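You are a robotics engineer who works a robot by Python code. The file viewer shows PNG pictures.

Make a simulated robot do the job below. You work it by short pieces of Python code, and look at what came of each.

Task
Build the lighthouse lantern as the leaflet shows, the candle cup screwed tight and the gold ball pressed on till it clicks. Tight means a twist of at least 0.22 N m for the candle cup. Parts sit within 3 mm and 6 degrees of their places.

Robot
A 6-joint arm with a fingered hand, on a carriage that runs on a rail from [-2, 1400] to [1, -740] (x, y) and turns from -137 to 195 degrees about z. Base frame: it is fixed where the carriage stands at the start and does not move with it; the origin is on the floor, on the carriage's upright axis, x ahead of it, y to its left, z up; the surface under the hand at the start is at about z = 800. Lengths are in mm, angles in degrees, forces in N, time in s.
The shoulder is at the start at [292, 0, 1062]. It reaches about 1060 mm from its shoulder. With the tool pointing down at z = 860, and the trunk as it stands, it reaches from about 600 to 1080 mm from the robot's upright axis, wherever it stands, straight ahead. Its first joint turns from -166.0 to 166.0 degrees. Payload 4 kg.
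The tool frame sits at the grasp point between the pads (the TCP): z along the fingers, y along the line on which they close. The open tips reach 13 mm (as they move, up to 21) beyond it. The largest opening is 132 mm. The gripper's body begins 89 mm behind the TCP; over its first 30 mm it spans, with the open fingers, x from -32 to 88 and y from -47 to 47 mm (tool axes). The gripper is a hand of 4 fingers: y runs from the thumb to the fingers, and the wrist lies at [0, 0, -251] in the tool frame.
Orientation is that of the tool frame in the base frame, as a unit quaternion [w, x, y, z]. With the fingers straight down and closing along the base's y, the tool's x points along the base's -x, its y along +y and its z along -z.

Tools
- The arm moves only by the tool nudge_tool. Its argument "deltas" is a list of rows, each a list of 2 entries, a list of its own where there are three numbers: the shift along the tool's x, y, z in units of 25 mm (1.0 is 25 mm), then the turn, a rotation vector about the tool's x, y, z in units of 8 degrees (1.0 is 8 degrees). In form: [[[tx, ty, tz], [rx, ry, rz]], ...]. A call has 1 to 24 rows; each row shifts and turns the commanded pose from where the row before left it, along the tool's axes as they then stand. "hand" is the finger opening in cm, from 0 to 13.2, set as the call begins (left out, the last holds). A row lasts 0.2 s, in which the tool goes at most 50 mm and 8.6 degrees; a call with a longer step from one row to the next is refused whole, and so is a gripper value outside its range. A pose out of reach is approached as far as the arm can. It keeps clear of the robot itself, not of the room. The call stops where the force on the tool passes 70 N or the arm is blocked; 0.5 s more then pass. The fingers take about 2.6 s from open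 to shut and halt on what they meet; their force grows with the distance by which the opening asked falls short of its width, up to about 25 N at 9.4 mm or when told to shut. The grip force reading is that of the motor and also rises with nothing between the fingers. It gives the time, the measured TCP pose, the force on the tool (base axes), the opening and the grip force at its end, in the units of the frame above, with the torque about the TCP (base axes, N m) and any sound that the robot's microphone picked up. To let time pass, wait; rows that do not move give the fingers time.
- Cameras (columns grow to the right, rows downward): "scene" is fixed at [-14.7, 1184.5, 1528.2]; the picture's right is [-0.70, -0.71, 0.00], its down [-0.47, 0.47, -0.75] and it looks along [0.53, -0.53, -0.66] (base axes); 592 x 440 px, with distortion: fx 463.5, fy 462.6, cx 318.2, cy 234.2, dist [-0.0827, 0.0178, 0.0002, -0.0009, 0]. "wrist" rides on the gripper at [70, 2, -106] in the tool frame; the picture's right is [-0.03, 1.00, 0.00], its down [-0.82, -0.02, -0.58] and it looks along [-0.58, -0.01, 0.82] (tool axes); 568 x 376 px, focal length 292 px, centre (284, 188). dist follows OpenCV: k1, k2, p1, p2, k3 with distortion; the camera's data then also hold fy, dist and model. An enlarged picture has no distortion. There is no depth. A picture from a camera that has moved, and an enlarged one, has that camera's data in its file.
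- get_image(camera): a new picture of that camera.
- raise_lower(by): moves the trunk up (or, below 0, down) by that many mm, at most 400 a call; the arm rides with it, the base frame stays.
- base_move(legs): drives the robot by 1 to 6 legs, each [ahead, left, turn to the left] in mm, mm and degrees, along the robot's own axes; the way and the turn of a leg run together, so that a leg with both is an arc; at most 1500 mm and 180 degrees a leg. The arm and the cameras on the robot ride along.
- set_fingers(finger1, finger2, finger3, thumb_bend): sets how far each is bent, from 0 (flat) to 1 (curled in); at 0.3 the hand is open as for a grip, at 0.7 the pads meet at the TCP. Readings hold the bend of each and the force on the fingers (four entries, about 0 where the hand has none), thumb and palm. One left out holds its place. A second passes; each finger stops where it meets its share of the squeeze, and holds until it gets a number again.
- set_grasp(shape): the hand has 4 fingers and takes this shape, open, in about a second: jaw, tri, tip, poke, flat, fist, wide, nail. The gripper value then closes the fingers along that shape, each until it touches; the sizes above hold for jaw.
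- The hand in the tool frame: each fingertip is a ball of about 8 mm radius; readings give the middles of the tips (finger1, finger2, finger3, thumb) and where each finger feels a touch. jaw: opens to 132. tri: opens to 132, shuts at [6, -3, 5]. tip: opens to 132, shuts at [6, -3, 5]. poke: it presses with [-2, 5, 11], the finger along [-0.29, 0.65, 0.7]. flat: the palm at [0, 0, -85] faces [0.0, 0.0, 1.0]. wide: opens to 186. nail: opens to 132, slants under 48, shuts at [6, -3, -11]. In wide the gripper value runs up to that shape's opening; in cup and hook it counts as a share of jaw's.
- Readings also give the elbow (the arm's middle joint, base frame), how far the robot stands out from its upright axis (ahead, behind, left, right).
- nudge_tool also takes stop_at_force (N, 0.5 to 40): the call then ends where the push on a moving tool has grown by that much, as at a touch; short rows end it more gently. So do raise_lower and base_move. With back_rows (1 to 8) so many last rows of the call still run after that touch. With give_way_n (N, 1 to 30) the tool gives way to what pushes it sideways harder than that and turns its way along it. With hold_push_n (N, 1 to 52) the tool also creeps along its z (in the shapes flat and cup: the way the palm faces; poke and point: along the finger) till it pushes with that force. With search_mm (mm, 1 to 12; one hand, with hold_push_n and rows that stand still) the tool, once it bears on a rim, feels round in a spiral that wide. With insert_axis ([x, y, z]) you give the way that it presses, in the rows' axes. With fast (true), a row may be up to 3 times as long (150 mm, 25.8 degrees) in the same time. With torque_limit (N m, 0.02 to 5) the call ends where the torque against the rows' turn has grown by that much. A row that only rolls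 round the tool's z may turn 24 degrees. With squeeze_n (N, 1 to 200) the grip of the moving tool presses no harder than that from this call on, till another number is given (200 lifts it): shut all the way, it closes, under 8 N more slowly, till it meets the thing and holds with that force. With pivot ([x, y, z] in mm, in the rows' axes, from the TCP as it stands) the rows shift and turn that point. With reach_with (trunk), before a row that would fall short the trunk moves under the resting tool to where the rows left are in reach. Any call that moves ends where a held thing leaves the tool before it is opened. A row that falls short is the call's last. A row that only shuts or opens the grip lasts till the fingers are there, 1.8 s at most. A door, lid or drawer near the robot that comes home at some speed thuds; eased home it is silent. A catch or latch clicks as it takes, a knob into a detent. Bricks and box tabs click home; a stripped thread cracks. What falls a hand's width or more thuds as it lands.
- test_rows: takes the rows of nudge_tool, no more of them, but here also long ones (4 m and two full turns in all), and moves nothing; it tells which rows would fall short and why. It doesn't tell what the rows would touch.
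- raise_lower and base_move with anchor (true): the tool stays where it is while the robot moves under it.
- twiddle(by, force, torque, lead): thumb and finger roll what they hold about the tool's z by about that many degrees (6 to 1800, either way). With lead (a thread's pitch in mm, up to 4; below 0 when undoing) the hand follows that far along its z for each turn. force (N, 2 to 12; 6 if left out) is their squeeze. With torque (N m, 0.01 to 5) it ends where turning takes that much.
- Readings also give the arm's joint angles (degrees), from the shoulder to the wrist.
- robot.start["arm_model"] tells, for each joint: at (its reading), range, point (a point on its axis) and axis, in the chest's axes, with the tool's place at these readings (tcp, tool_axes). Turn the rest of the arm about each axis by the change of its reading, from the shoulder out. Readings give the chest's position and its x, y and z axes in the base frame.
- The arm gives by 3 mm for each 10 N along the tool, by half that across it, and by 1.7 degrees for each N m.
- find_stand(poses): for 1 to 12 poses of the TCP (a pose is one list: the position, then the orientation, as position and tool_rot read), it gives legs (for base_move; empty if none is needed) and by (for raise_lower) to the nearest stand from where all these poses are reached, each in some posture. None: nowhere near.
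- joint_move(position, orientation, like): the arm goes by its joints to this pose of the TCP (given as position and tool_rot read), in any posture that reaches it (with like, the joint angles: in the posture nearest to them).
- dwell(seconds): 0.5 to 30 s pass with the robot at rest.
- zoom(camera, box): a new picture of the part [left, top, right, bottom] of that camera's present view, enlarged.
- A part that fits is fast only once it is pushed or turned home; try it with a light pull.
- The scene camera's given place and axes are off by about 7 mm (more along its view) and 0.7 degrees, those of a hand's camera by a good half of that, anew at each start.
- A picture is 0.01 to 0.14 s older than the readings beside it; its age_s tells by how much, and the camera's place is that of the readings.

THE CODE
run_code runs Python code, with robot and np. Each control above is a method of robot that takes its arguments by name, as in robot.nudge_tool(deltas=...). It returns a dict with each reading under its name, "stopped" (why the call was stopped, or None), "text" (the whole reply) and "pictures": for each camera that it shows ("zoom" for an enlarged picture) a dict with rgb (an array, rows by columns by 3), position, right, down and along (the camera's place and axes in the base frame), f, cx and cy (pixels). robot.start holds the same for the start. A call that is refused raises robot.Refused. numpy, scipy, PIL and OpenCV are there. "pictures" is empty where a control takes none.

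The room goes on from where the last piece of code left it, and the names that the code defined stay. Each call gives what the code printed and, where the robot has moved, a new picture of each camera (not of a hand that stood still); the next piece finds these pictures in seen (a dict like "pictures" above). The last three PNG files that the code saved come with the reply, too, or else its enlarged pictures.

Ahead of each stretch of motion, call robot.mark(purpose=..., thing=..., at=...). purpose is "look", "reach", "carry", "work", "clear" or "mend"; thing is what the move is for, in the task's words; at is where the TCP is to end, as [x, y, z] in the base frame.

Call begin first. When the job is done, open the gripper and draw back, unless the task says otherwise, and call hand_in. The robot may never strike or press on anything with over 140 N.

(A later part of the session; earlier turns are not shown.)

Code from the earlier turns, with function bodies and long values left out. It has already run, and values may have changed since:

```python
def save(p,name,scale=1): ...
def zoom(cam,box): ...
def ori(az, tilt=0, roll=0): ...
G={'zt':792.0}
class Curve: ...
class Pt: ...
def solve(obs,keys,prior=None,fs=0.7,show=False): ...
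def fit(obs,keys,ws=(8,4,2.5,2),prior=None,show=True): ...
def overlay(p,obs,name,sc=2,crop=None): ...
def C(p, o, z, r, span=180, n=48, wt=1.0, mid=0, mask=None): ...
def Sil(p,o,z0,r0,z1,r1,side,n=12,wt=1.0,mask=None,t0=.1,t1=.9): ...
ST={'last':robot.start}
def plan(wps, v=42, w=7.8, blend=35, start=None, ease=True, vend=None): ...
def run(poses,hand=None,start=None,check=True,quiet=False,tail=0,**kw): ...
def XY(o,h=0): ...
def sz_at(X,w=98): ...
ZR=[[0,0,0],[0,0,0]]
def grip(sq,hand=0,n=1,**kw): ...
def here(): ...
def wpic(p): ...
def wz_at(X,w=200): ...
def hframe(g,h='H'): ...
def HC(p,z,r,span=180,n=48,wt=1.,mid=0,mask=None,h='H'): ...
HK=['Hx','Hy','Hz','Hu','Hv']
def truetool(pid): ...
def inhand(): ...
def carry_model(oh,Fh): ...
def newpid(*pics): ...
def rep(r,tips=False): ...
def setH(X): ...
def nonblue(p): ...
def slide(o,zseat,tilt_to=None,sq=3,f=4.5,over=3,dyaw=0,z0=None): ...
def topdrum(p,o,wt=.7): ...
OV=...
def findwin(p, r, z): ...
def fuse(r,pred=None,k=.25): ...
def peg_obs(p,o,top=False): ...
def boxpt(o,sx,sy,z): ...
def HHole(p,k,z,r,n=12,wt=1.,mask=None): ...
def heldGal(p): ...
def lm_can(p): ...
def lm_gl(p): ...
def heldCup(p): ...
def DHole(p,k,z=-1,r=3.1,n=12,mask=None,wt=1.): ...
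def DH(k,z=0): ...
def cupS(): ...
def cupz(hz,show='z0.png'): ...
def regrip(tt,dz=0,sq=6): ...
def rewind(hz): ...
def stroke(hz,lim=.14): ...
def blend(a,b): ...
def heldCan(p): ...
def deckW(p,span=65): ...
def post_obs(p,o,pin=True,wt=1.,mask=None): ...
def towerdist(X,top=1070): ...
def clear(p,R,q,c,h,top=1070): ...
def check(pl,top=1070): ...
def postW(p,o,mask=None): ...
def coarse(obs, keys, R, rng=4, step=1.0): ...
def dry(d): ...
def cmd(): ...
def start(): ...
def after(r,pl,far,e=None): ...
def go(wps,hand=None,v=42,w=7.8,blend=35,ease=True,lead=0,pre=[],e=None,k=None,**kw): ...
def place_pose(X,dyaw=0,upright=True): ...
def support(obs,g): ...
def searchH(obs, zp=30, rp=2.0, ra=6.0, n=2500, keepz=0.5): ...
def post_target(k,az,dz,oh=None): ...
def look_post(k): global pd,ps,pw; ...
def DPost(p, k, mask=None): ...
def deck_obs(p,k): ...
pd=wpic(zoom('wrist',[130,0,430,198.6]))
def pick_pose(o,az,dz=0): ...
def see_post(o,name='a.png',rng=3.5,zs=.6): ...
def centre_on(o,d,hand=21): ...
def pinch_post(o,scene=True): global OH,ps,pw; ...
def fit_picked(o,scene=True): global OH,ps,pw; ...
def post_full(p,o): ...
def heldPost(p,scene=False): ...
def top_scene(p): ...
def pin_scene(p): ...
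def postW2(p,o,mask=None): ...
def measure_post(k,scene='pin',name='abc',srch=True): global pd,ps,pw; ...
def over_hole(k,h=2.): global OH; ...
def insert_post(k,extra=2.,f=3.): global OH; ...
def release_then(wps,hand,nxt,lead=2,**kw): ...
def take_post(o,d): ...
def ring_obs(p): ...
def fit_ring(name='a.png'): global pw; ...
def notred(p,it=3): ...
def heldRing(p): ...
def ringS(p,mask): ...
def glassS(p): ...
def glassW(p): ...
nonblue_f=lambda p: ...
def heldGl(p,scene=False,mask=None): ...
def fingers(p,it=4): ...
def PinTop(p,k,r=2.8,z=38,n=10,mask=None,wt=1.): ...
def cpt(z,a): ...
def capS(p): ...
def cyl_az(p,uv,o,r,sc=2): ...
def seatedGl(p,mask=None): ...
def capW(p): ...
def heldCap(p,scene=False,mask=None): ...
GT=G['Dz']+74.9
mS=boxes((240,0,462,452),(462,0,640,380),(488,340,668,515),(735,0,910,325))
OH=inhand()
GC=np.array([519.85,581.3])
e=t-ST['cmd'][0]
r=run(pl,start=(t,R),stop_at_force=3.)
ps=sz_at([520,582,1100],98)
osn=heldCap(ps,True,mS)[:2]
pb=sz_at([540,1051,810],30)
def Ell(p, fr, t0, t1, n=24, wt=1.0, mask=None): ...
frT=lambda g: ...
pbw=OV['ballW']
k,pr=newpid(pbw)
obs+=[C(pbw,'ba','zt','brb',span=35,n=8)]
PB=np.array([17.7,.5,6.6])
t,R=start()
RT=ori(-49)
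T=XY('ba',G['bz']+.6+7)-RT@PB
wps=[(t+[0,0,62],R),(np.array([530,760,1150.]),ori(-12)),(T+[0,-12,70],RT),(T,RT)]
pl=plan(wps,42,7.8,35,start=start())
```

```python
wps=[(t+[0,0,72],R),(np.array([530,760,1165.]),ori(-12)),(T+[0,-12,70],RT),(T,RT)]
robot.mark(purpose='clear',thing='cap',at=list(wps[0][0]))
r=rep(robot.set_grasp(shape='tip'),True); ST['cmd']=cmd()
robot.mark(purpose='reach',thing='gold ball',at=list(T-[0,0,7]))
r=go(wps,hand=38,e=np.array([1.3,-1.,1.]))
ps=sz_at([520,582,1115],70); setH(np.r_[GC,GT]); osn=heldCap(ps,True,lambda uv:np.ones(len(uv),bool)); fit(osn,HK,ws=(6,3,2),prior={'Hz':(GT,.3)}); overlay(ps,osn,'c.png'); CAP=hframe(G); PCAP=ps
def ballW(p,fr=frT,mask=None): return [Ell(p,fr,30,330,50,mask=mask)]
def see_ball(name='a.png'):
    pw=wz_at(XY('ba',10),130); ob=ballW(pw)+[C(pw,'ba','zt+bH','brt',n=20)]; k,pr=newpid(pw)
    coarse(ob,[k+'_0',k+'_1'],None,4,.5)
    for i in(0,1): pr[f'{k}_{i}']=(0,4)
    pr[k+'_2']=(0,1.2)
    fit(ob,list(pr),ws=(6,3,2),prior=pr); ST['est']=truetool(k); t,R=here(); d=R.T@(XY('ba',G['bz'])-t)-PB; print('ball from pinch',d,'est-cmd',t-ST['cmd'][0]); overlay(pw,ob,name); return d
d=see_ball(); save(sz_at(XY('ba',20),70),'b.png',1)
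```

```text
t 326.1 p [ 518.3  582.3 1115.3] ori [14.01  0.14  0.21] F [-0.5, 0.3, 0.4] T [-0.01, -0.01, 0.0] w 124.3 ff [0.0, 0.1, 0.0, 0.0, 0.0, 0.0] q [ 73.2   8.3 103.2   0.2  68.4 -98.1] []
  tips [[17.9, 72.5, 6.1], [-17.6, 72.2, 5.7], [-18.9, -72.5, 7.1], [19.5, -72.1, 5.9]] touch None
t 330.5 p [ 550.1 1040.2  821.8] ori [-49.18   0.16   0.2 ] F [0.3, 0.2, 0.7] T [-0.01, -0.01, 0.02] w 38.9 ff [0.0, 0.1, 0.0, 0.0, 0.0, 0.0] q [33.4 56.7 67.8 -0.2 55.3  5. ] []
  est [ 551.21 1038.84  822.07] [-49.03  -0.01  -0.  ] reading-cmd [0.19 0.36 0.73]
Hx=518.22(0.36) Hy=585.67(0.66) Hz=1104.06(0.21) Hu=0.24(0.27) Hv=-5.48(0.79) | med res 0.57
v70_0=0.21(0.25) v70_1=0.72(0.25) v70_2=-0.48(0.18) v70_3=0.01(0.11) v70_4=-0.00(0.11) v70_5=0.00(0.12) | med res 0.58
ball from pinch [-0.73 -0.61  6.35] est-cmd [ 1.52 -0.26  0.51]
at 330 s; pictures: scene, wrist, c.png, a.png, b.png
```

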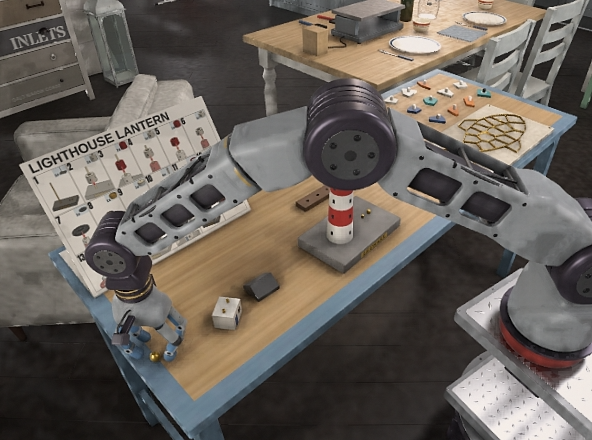

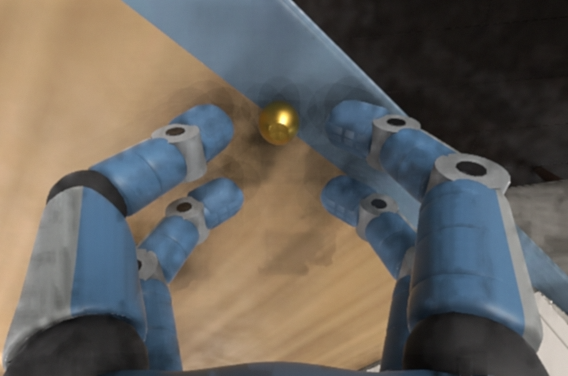

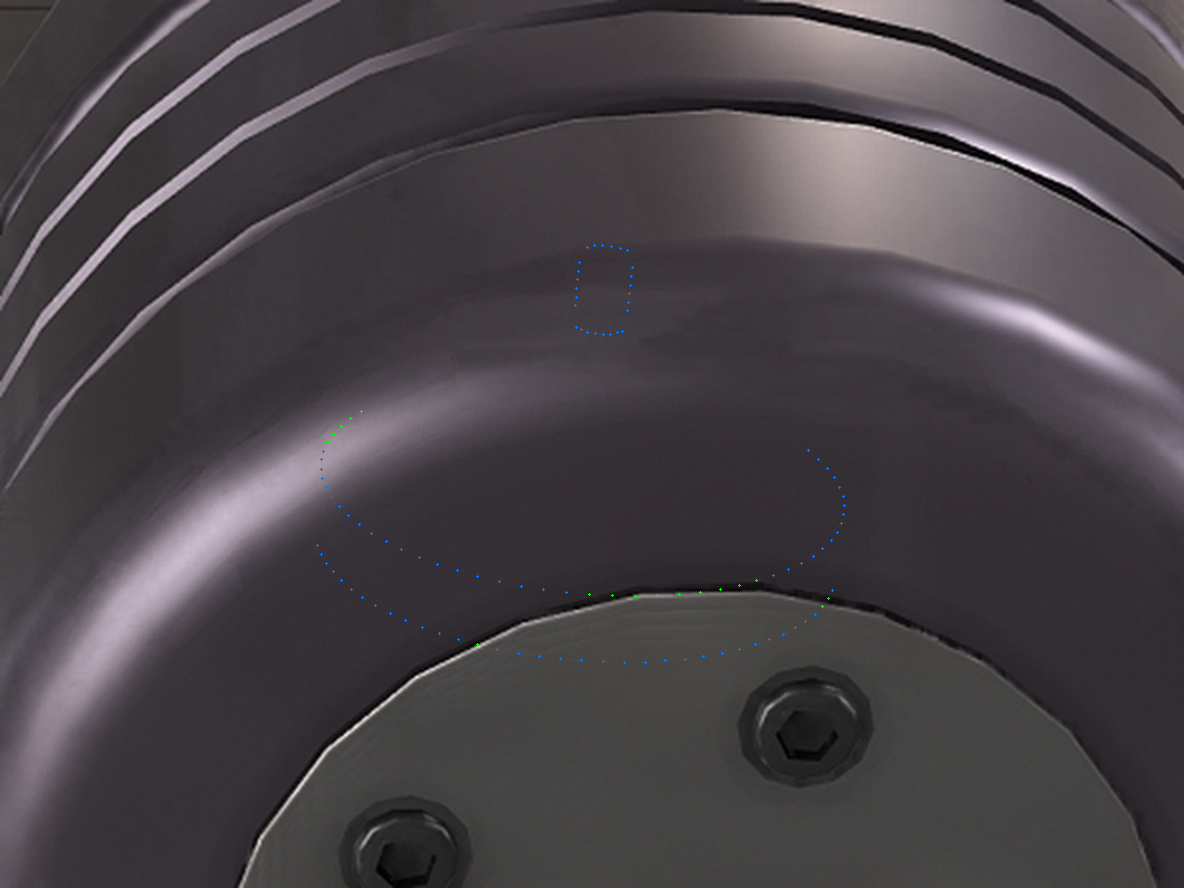

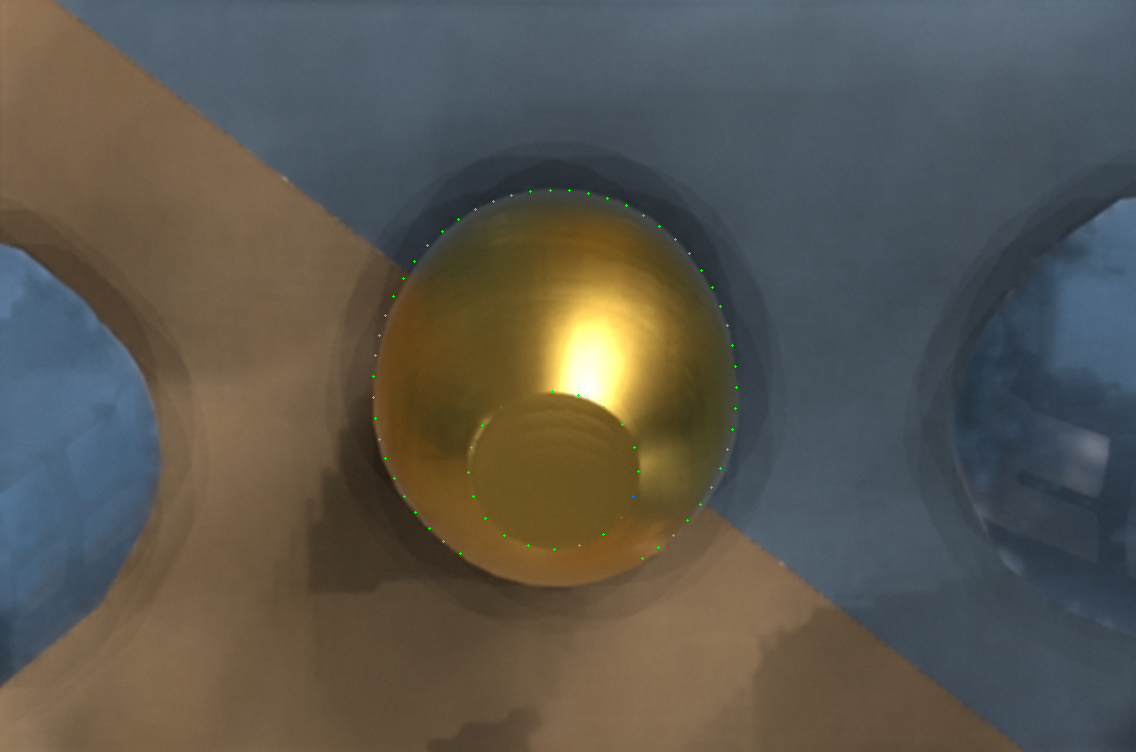

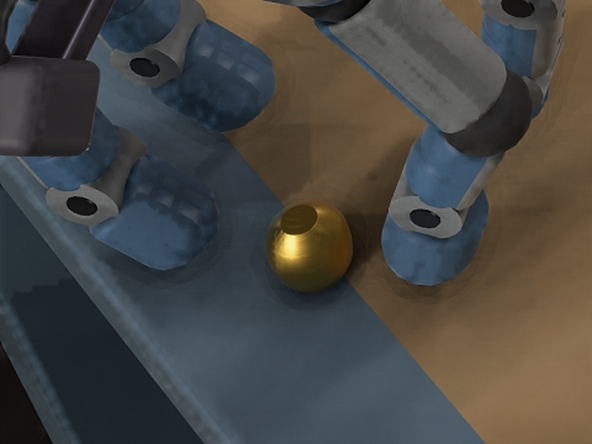

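```python
CAP=(np.r_[GC,GT],np.eye(3))
t,R=start(); r=go([(t+here()[1]@(d-[0,0,.5]),R)],hand=27,v=3.,ease=False); d=see_ball()
```

```text
t 331.3 p [ 550.3 1038.9  815.6] ori [-49.18   0.16   0.2 ] F [0.9, -0.1, 0.5] T [0.01, 0.0, -0.03] w 28.3 ff [0.0, 0.1, 0.1, 0.0, 0.1, 0.1] q [33.5 57.  68.2 -0.1 54.6  4.9] []
  est [ 551.44 1038.63  815.73] [-49.03  -0.01  -0.  ] reading-cmd [ 0.93 -0.27  0.77]
v71_0=-0.01(0.25) v71_1=-0.81(0.22) v71_2=-0.62(0.17) v71_3=0.03(0.10) v71_4=0.05(0.12) v71_5=-0.00(0.12) | med res 0.67
ball from pinch [ 0.5   0.57 -0.17] est-cmd [ 1.99 -1.29  0.22]
at 331 s; pictures: scene, wrist, a.png
```

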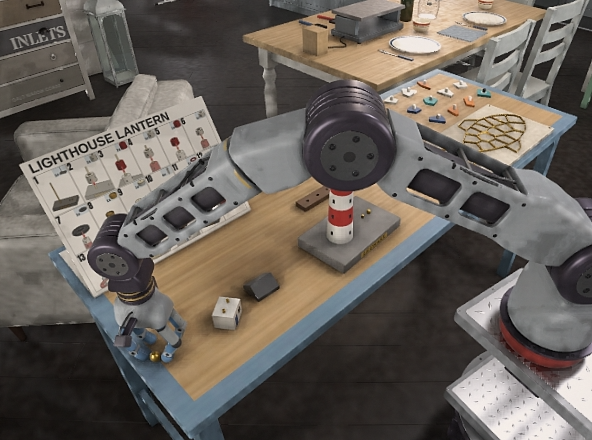

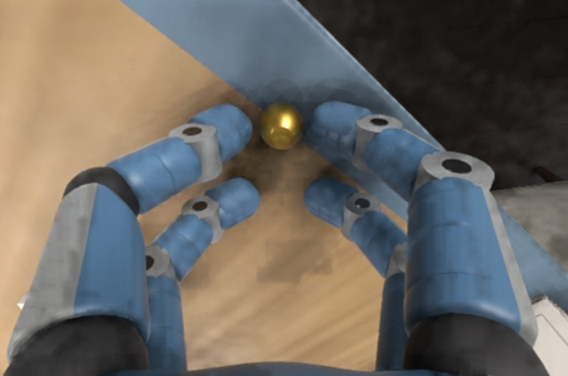

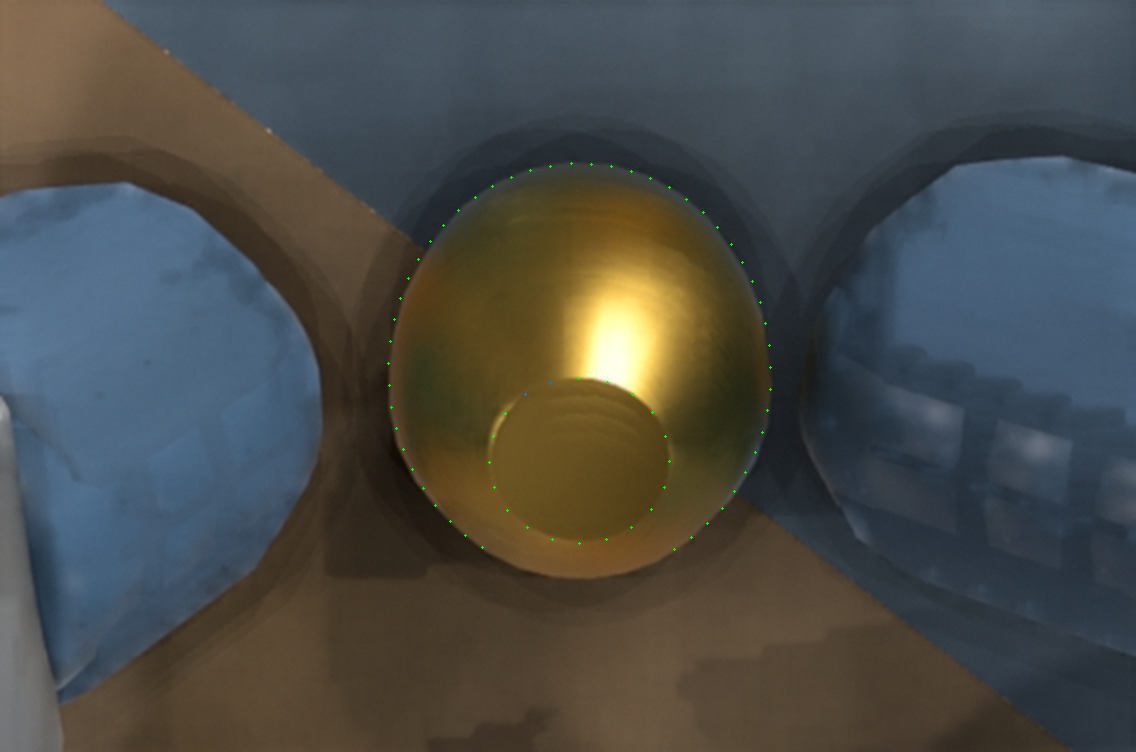

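```python
r=rep(robot.nudge_tool(deltas=[[[.3/25,.8/25,0],[0,0,0]],ZR],hand=0,squeeze_n=6),True)
if r['finger forces'][0]<2: r=grip(6)
c0=ST['cmd'][0]; ST['cmd']=cmd(); ST['est']=(ST['est'][0]+ST['cmd'][0]-c0,ST['cmd'][1])
def heldBall(p,scene=False,mask=None):
    m=mask or fingers(p); L=[Ell(p,hframe,32,328,50,mask=m),HC(p,'bH','brt',n=24,mask=m)]
    return L
setH(XY('ba',0)); pw=wz_at(XY('ba',10),110); ps=sz_at(XY('ba',10),40); k,pr=newpid(pw)
ob=heldBall(pw)+heldBall(ps,True); pr['Hz']=(G['zt'],.3)
fit(ob,HK+list(pr)[:-1],ws=(12,6,3,2),prior=pr); ST['est']=truetool(k); overlay(pw,ob,'a.png'); overlay(ps,ob,'b.png'); OH=inhand(); print(OH[0],OH[1][:,2],'centre',OH[0]+OH[1][:,2]*G['bz'])
```

```text
t 332.7 p [ 550.8 1039.8  814.2] ori [-49.18   0.16   0.2 ] F [0.4, -0.5, -0.4] T [0.0, 0.0, 0.01] w 8.0 ff [1.5, 0.0, 0.0, 0.0, 1.4, 0.1] q [33.5 57.1 67.9 -0.1 54.8  4.9] []
  tips [[18.3, 17.0, 5.0], [-17.9, 7.8, 4.8], [-18.2, -6.7, 4.6], [19.0, -14.5, 5.6]] touch [[18.7, 11.2, 4.8], None, None, [17.9, -7.1, 6.5]]
t 333.1 p [ 550.8 1039.9  814.1] ori [-49.18   0.16   0.2 ] F [-0.2, -0.7, -0.4] T [-0.01, 0.02, -0.02] w 7.9 ff [5.4, 0.0, 0.0, 0.1, 5.4, 0.0] q [33.5 57.1 67.9 -0.2 54.7  4.9] ['mean force: [-0.1, -0.15, -0.06]']
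  tips [[17.6, 16.1, 4.7], [-18.2, 5.9, 3.6], [-17.9, -5.5, 4.0], [19.2, -12.0, 5.8]] touch [[19.8, 11.6, 4.8], None, None, [17.4, -6.6, 4.3]]
Hx=542.04(0.19) Hy=1053.86(0.07) Hz=798.92(0.23) Hu=-1.35(0.24) Hv=-1.49(0.19) v72_0=0.62(0.32) v72_1=1.33(0.27) v72_2=1.34(0.34) v72_3=0.04(0.12) v72_4=-0.03(0.12) v72_5=0.02(0.12) | med res 0.40
[18.08  1.26 17.91] [-0.   -0.03 -1.  ] centre [18.04  0.92  8.11]
at 333 s; pictures: scene, wrist, a.png, b.png
```

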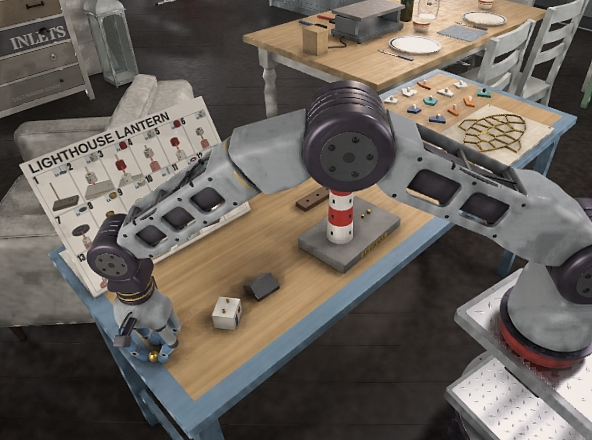

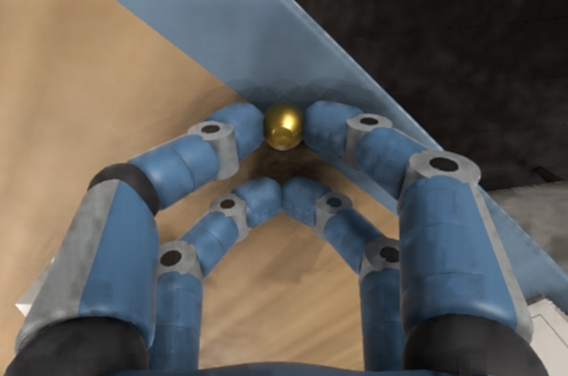

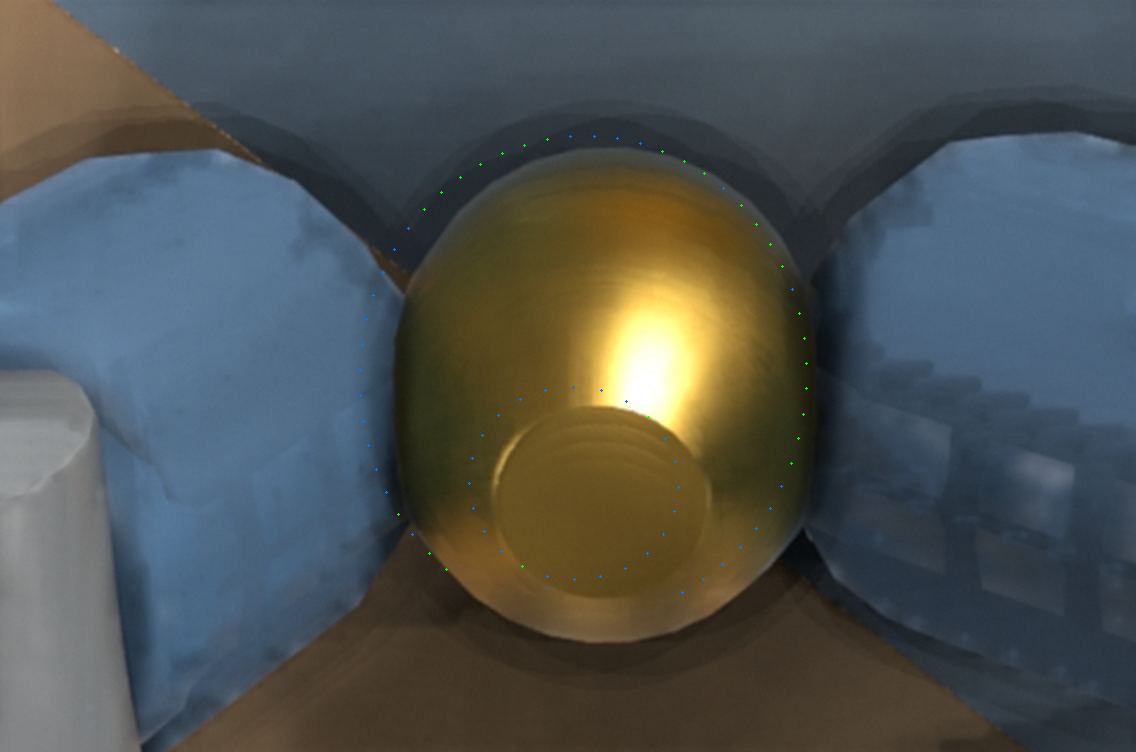

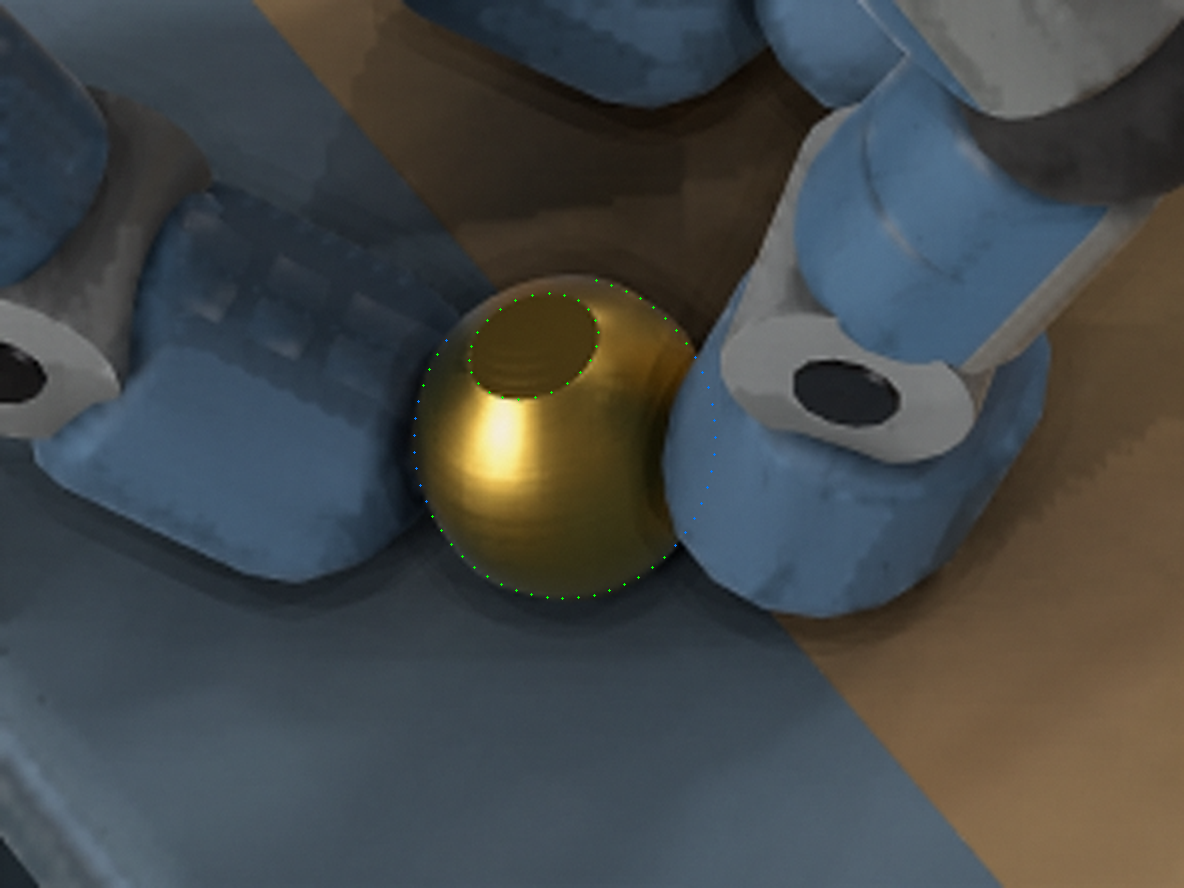

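```python
ST['est']=pw['tool']; k,pr=newpid(pw)
ow=heldBall(pw); coarse(ow,[k+'_0',k+'_1'],None,2.5,.2)
for i in range(3): pr[f'{k}_{i}']=(0,2)
pr['Hz']=(G['zt'],.3); ob=ow+heldBall(ps,True)
fit(ob,HK+list(pr)[:-1],ws=(8,5,3,2),prior=pr); ST['est']=truetool(k); overlay(pw,ob,'a.png'); OH=inhand(); print(OH[0],OH[1][:,2],'centre',OH[0]+OH[1][:,2]*G['bz'])
PINTOP=GT+G['cP']; print(PINTOP)
t,R=start(); RT=ori(-49); T=np.r_[GC,PINTOP+5]-RT@OH[0]
wps=[(t+[0,-3,50],R),(np.array([535,720,1178.]),RT),(T+[0,0,16],RT),(T,RT)]
pl=plan(wps,44,7.8,35,start=start()); cl=check(pl,1141); print(T,[p.round(0) for p,_ in pl])
```

```text
Hx=541.99(0.21) Hy=1053.88(0.06) Hz=798.97(0.26) Hu=-1.30(0.17) Hv=-1.51(0.16) v73_0=0.02(0.31) v73_1=0.55(0.24) v73_2=-0.84(0.32) v73_3=0.01(0.11) v73_4=-0.02(0.11) v73_5=0.00(0.12) | med res 0.46
[18.34  2.25 15.69] [-0.   -0.03 -1.  ] centre [18.29  1.92  5.89]
1140.299224034146
end [ 75.   9.  96.   0.  76. -37.   0.] min|J6| 57.0 J5 -0.0 0.0 J7 -37.0 4.0 max step [5. 5. 5. 0. 3. 5.] err 0.0 rows 17
   clearance forearm,wrist,hand [226. 128.  49.] at rows [16 16 16]
[ 530.18  565.98 1160.99] [array([ 552., 1037.,  836.]), array([ 552., 1025.,  874.]), array([550., 995., 905.]), array([548., 965., 935.]), array([547., 935., 965.]), array([545., 904., 995.]), array([ 543.,  874., 1025.]), array([ 542.,  844., 1055.]), array([ 540.,  813., 1085.]), array([ 538.,  783., 1116.]), array([ 537.,  753., 1146.]), array([ 535.,  720., 1171.]), array([ 534.,  680., 1178.]), array([ 532.,  638., 1177.]), array([ 531.,  595., 1177.]), array([ 530.,  568., 1174.]), array([ 530.,  566., 1161.])]
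at 333 s; pictures: a.png
```

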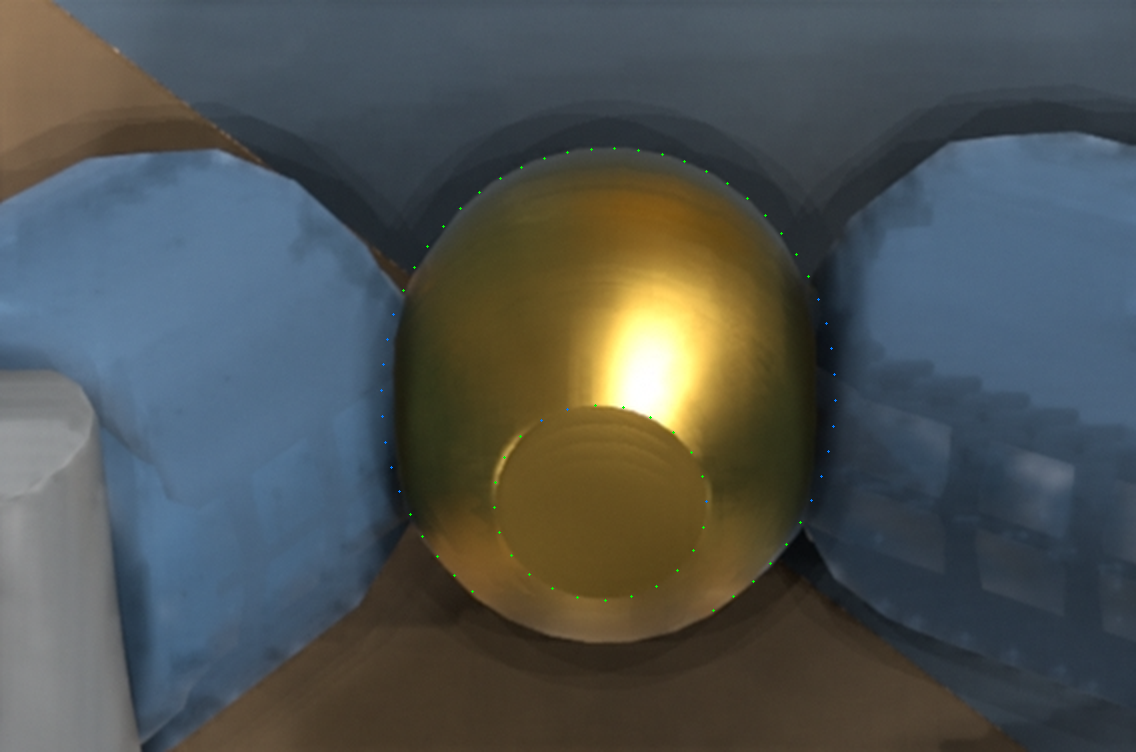

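```python
robot.mark(purpose='carry',thing='gold ball',at=list(T-[0,0,14]))
r=go(wps,v=44,e=np.array([1.3,-.8,.6])); print(r['fingertips'],r['touch'])
carry_model(*OH); pw=wpic(zoom('wrist',[130,0,430,198.6])); save(pw,'a.png',2); ps=sz_at([520,582,1130],60); save(ps,'c.png',2)
```

```text
t 336.9 p [ 528.7  567.2 1159.6] ori [-49.03  -0.1   -0.05] F [0.4, 0.7, 0.1] T [0.0, 0.0, -0.01] w 7.6 ff [5.3, 0.0, 0.0, 0.0, 5.3, 0.1] q [ 75.1   8.4  96.1   0.   75.6 -36.8] []
  est [ 530.61  566.1  1160.51] [-49.04  -0.01  -0.02] reading-cmd [-0.61  0.3  -0.31]
[[17.6, 16.1, 4.7], [-18.2, 5.9, 3.6], [-17.9, -5.5, 4.0], [19.2, -12.9, 4.6]] [[19.1, 10.8, 4.4], None, None, [17.0, -7.9, 5.0]]
at 337 s; pictures: scene, wrist, a.png, c.png
```

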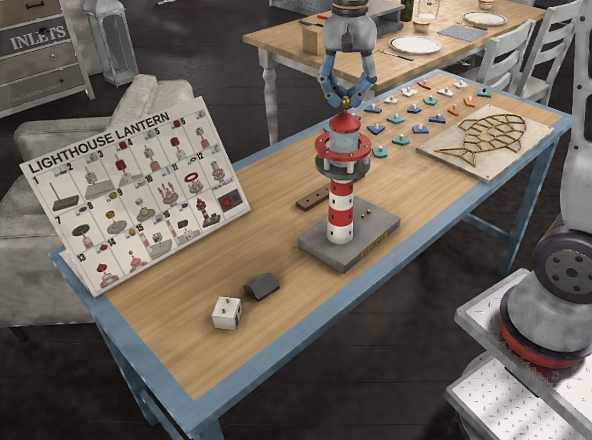

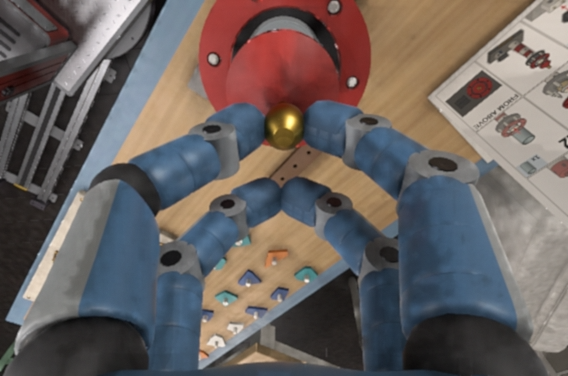

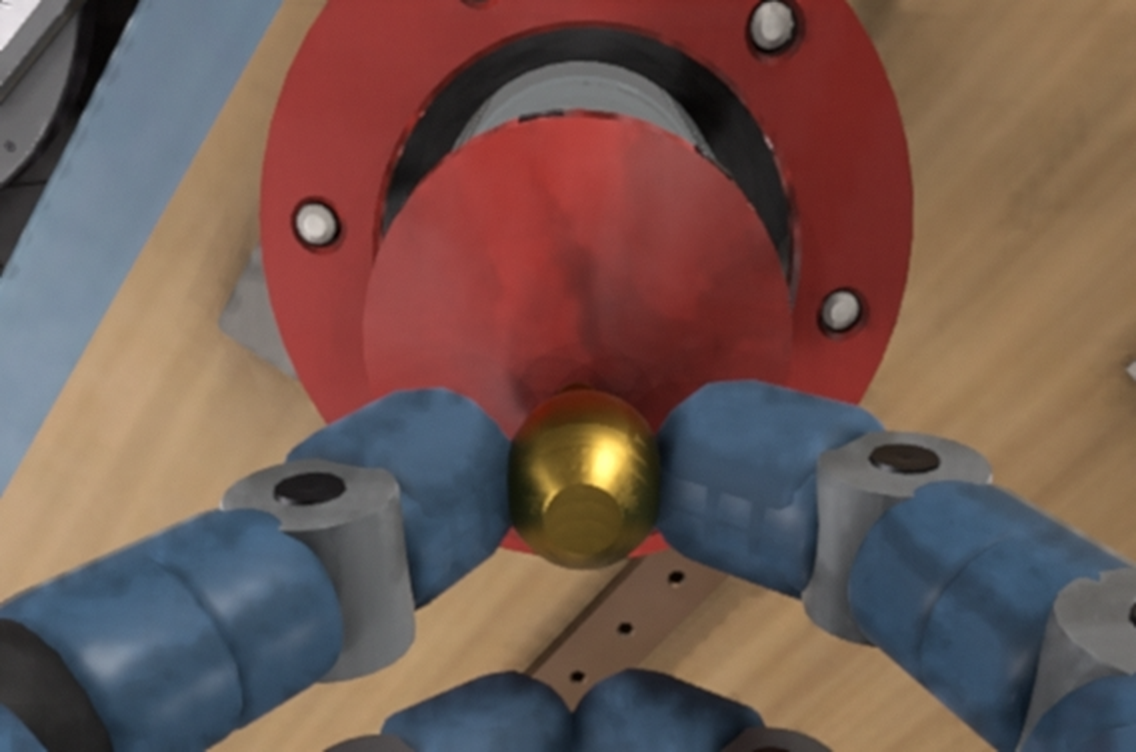

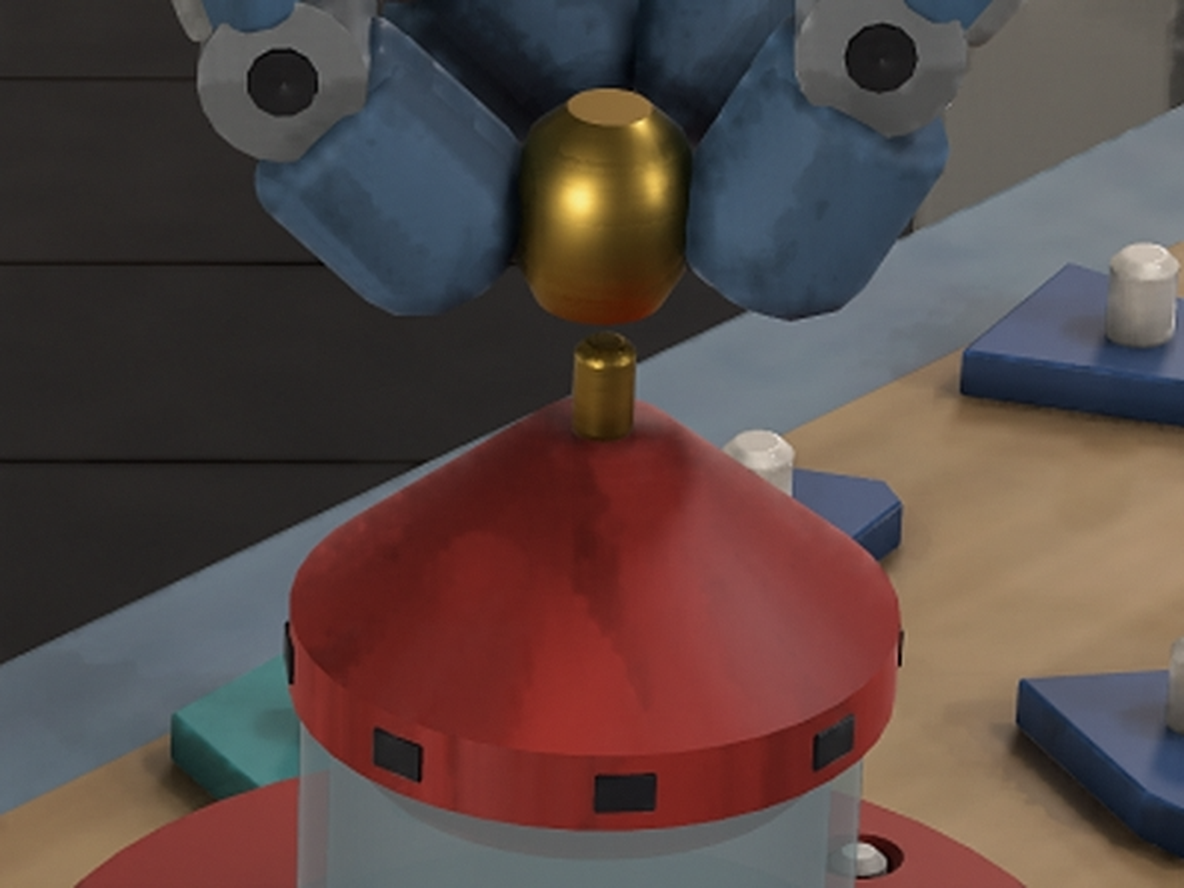

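```python
G.update(Ax=GC[0],Ay=GC[1],Az=GT)
def seatCapS(p,pin=True):
    L=[C(p,'A','Az+cB',29.9,span=105,n=50),C(p,'A','Az',29.9,span=75,n=36)]
    if pin: L+=[C(p,'A','Az+cC',2.94,span=60,n=8),C(p,'A','Az+cP',1.7,span=50,mid=180,n=6)]+[Sil(p,'A','Az+cC',2.94,'Az+cP',2.94,s,n=8,t0=.2,t1=.75) for s in(-1,1)]
    return L
def ballS(p): m=fingers(p); return [Ell(p,hframe,28,62,10),Ell(p,hframe,-28,-62,10),Ell(p,hframe,115,150,10),Ell(p,hframe,-115,-150,10),HC(p,'bH','brt',n=24),HC(p,0,'brb',span=60,n=14)]
def measure_ball(names='abc',pin=True):
    global pw,pd,ps,KK
    carry_model(*OH); o,F=hframe(G)
    pd=wpic(zoom('wrist',[130,0,430,198.6])); pw=wz_at(o+10*F[:,2],110); ps=sz_at([520,582,1132],60); k,pr=newpid(pd,pw); fm=fingers(pd)
    for i in range(3): pr[f'{k}_{i}']=(0,3)
    pr.update(Az=(GT,.4),Rx=(520.6,.3),Ry=(581.8,.3))
    oc=seatCapS(ps,pin); fit(oc,['Ax','Ay','Az'],ws=(6,3,2),prior={'Az':(GT,.3)},show=False)
    od=[C(pd,'R','Rz+7.5',56,n=24,span=30,mid=s*70,mask=fm) for s in(-1,1)]+[C(pd,'A','Az+cB',29.9,n=24,span=28,mid=s*58,mask=fm) for s in(-1,1)]+[PinTop(pd,j,n=14) for j in(0,2,5)]
    ks=list(pr)+['Ax','Ay']; fit(od+oc,ks,ws=(8,4,2),prior=pr,show=False)
    e0=ST['est']; ST['est']=truetool(k); carry_model(*OH); ST['est']=e0
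    ow=heldBall(pw); coarse(ow,['Hx','Hy'],None,1.5,.25); osn=ballS(ps)
    fit(od+oc+ow+osn,HK+ks,ws=(8,5,3,2),prior=pr); ST['est']=truetool(k)
    print('ball foot - pin top',hframe(G)[0]-[G['Ax'],G['Ay'],G['Az']+G['cP']],'in hand',inhand()[0])
    if 'a' in names: overlay(pd,od,'a.png',sc=1)
    if 'b' in names: overlay(pw,ow+[C(pw,'A','Az+cC',2.94,span=60,n=10)],'b.png')
    if 'c' in names: overlay(ps,oc+osn,'c.png')
measure_ball()
```

```text
Hx=520.30(0.23) Hy=581.13(0.25) Hz=1144.41(0.18) Hu=-0.94(0.22) Hv=-0.63(0.25) v74_0=-1.18(0.51) v74_1=0.67(0.60) v74_2=0.28(0.16) v74_3=-0.25(0.17) v74_4=-0.24(0.14) v74_5=0.09(0.09) Az=1104.82(0.11) Rx=520.80(0.11) Ry=581.56(0.12) Ax=519.49(0.14) Ay=580.66(0.16) | med res 0.34
ball foot - pin top [0.81 0.47 3.35] in hand [17.57  2.41 16.7 ]
at 337 s; pictures: a.png, b.png, c.png
```

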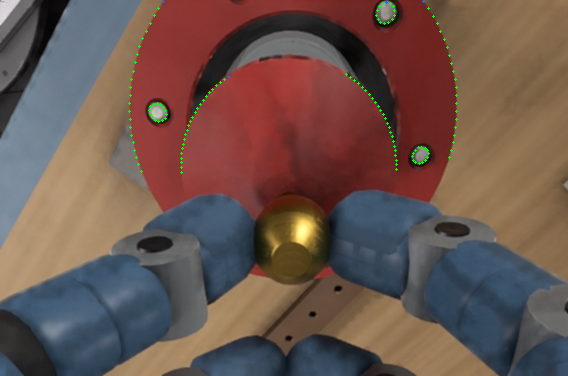

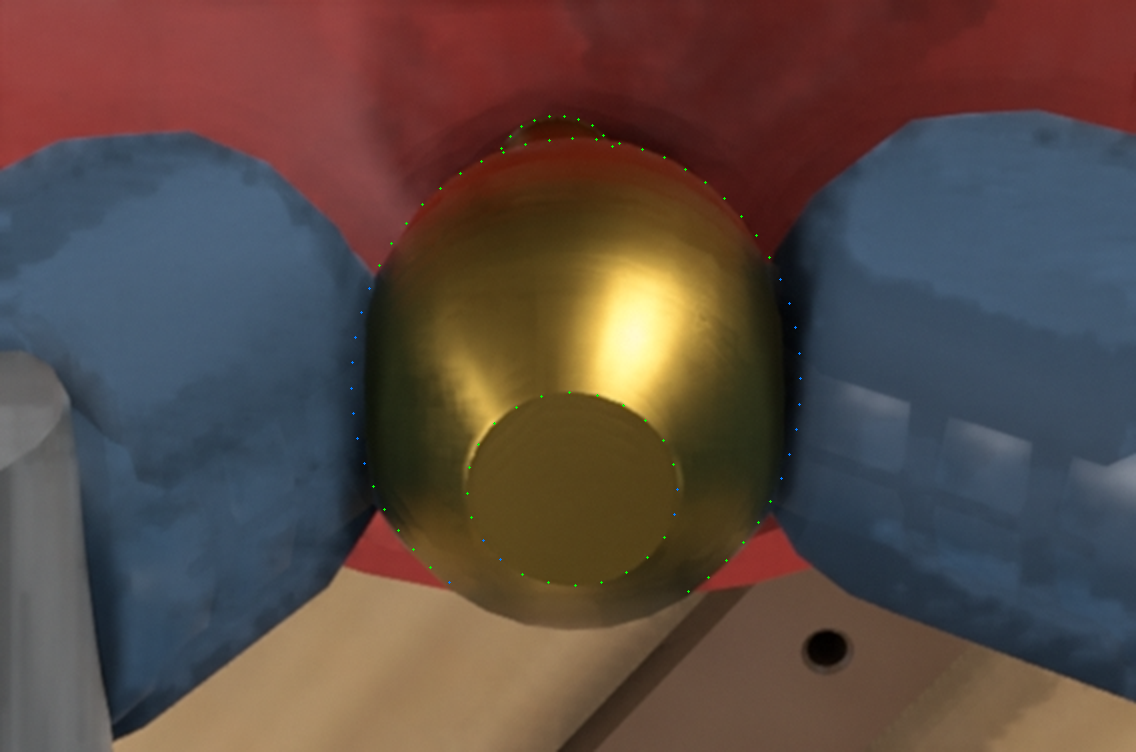

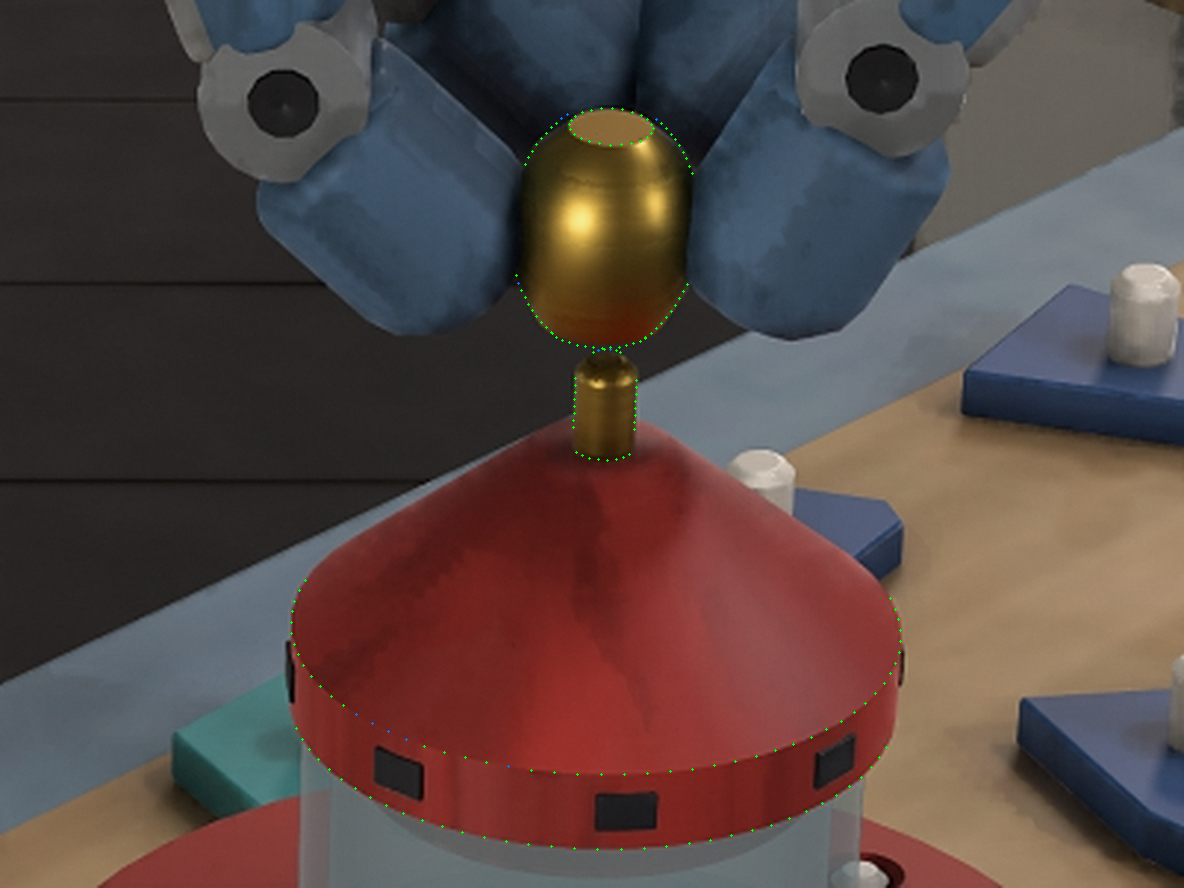

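```python
OH=inhand(); t,R=start(); PT=np.array([G['Ax'],G['Ay'],G['Az']+G['cP']]); o,F=hframe(G); d=PT-o
P_=[t+[d[0],d[1],-1.2],t+d+[0,0,.5],t+d+[0,0,-1.5],t+d+[0,0,-3.5],t+d+[.1,.1,-5.5],t+d+[.15,.1,-7.5],t+d+[.15,.1,-9.5],t+d+[.15,.1,-11]]
pl=[(p,R) for p in P_]; e=t-ST['cmd'][0]; r=run(pl,start=(t,R),stop_at_force=3.); after(r,pl,False,e); print(r['text'][:300]); print('depth by command',PT[2]-(ST['est'][0]+R@OH[0])[2])
ps=sz_at([520,582,1132],60); carry_model(*OH); overlay(ps,ballS(ps),'c.png')
```

```text
t 338.9 p [ 529.9  567.6 1146.4] ori [-49.03   0.05  -0.1 ] F [-0.5, -0.7, 1.9] T [0.05, -0.01, 0.01] w 7.6 ff [5.2, 0.1, 0.0, 0.0, 5.7, 0.0] q [ 75.    8.6  97.8  -0.1  73.5 -36.7] ['heard: snap']
t: 338.9
position: [529.9, 567.6, 1146.4]
tool_rot: [0.0, 0.415, 0.91, -0.001]
contact_force: [-0.5, -0.7, 1.9]
wrist_torque: [0.05, -0.01, 0.01]
width: 7.6
gripper_force: 6.2
shape: tip
bend: [0.65, 0.71, 0.71, 0.67]
finger forces: [5.2, 0.1, 0.0, 0.0, 5.7, 0.0]
fingertips: [[17.6, 16.1, 4.7], [-18
depth by command 10.894631180043007
at 339 s; pictures: scene, wrist, c.png
```

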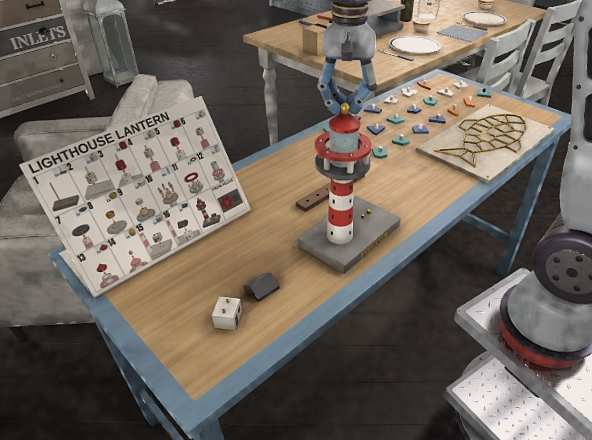

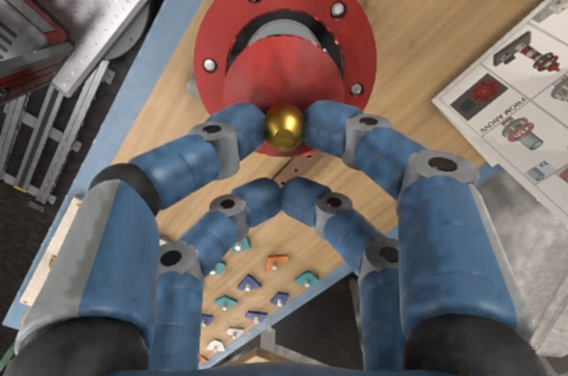

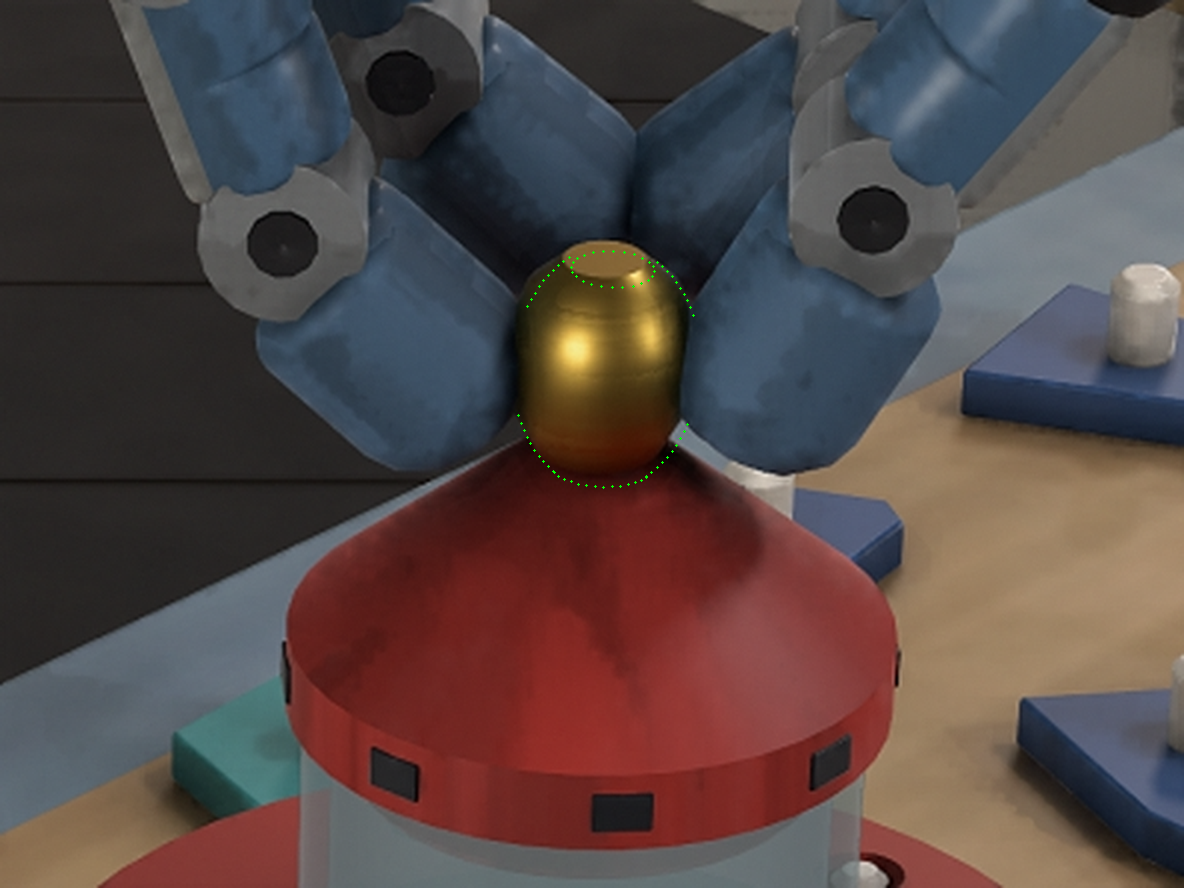

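```python
def ball_on_cap(name='c.png'):
    global ps
    ps=sz_at([520,582,1128],60); oc=seatCapS(ps,False); fit(oc,['Ax','Ay','Az'],ws=(12,6,3,2),prior={'Ax':(519.6,.5),'Ay':(580.9,.5)})
    G.update(Hx=G['Ax'],Hy=G['Ay'],Hz=G['Az']+G['cC'],Hu=0,Hv=0); ob=ballS(ps)[:2]+ballS(ps)[4:5]+[Ell(ps,hframe,118,138,6),Ell(ps,hframe,-118,-138,6)]
    fit(ob,['Hx','Hy','Hz'],ws=(10,6,3,2),prior={'Hx':(G['Ax'],.15),'Hy':(G['Ay'],.15)}); print('ball foot over cap flat',G['Hz']-G['Az']-G['cC'],'cap over glass',G['Az']-GT); overlay(ps,oc+ob,name); return ps
PB0=ball_on_cap()
```

```text
Ax=519.84(0.25) Ay=581.01(0.28) Az=1104.64(0.21) | med res 0.11
Hx=520.00(0.14) Hy=581.13(0.16) Hz=1131.18(0.11) | med res 0.32
ball foot over cap flat -0.4980378671870298 cap over glass 0.5808673272858869
at 339 s; pictures: c.png
```

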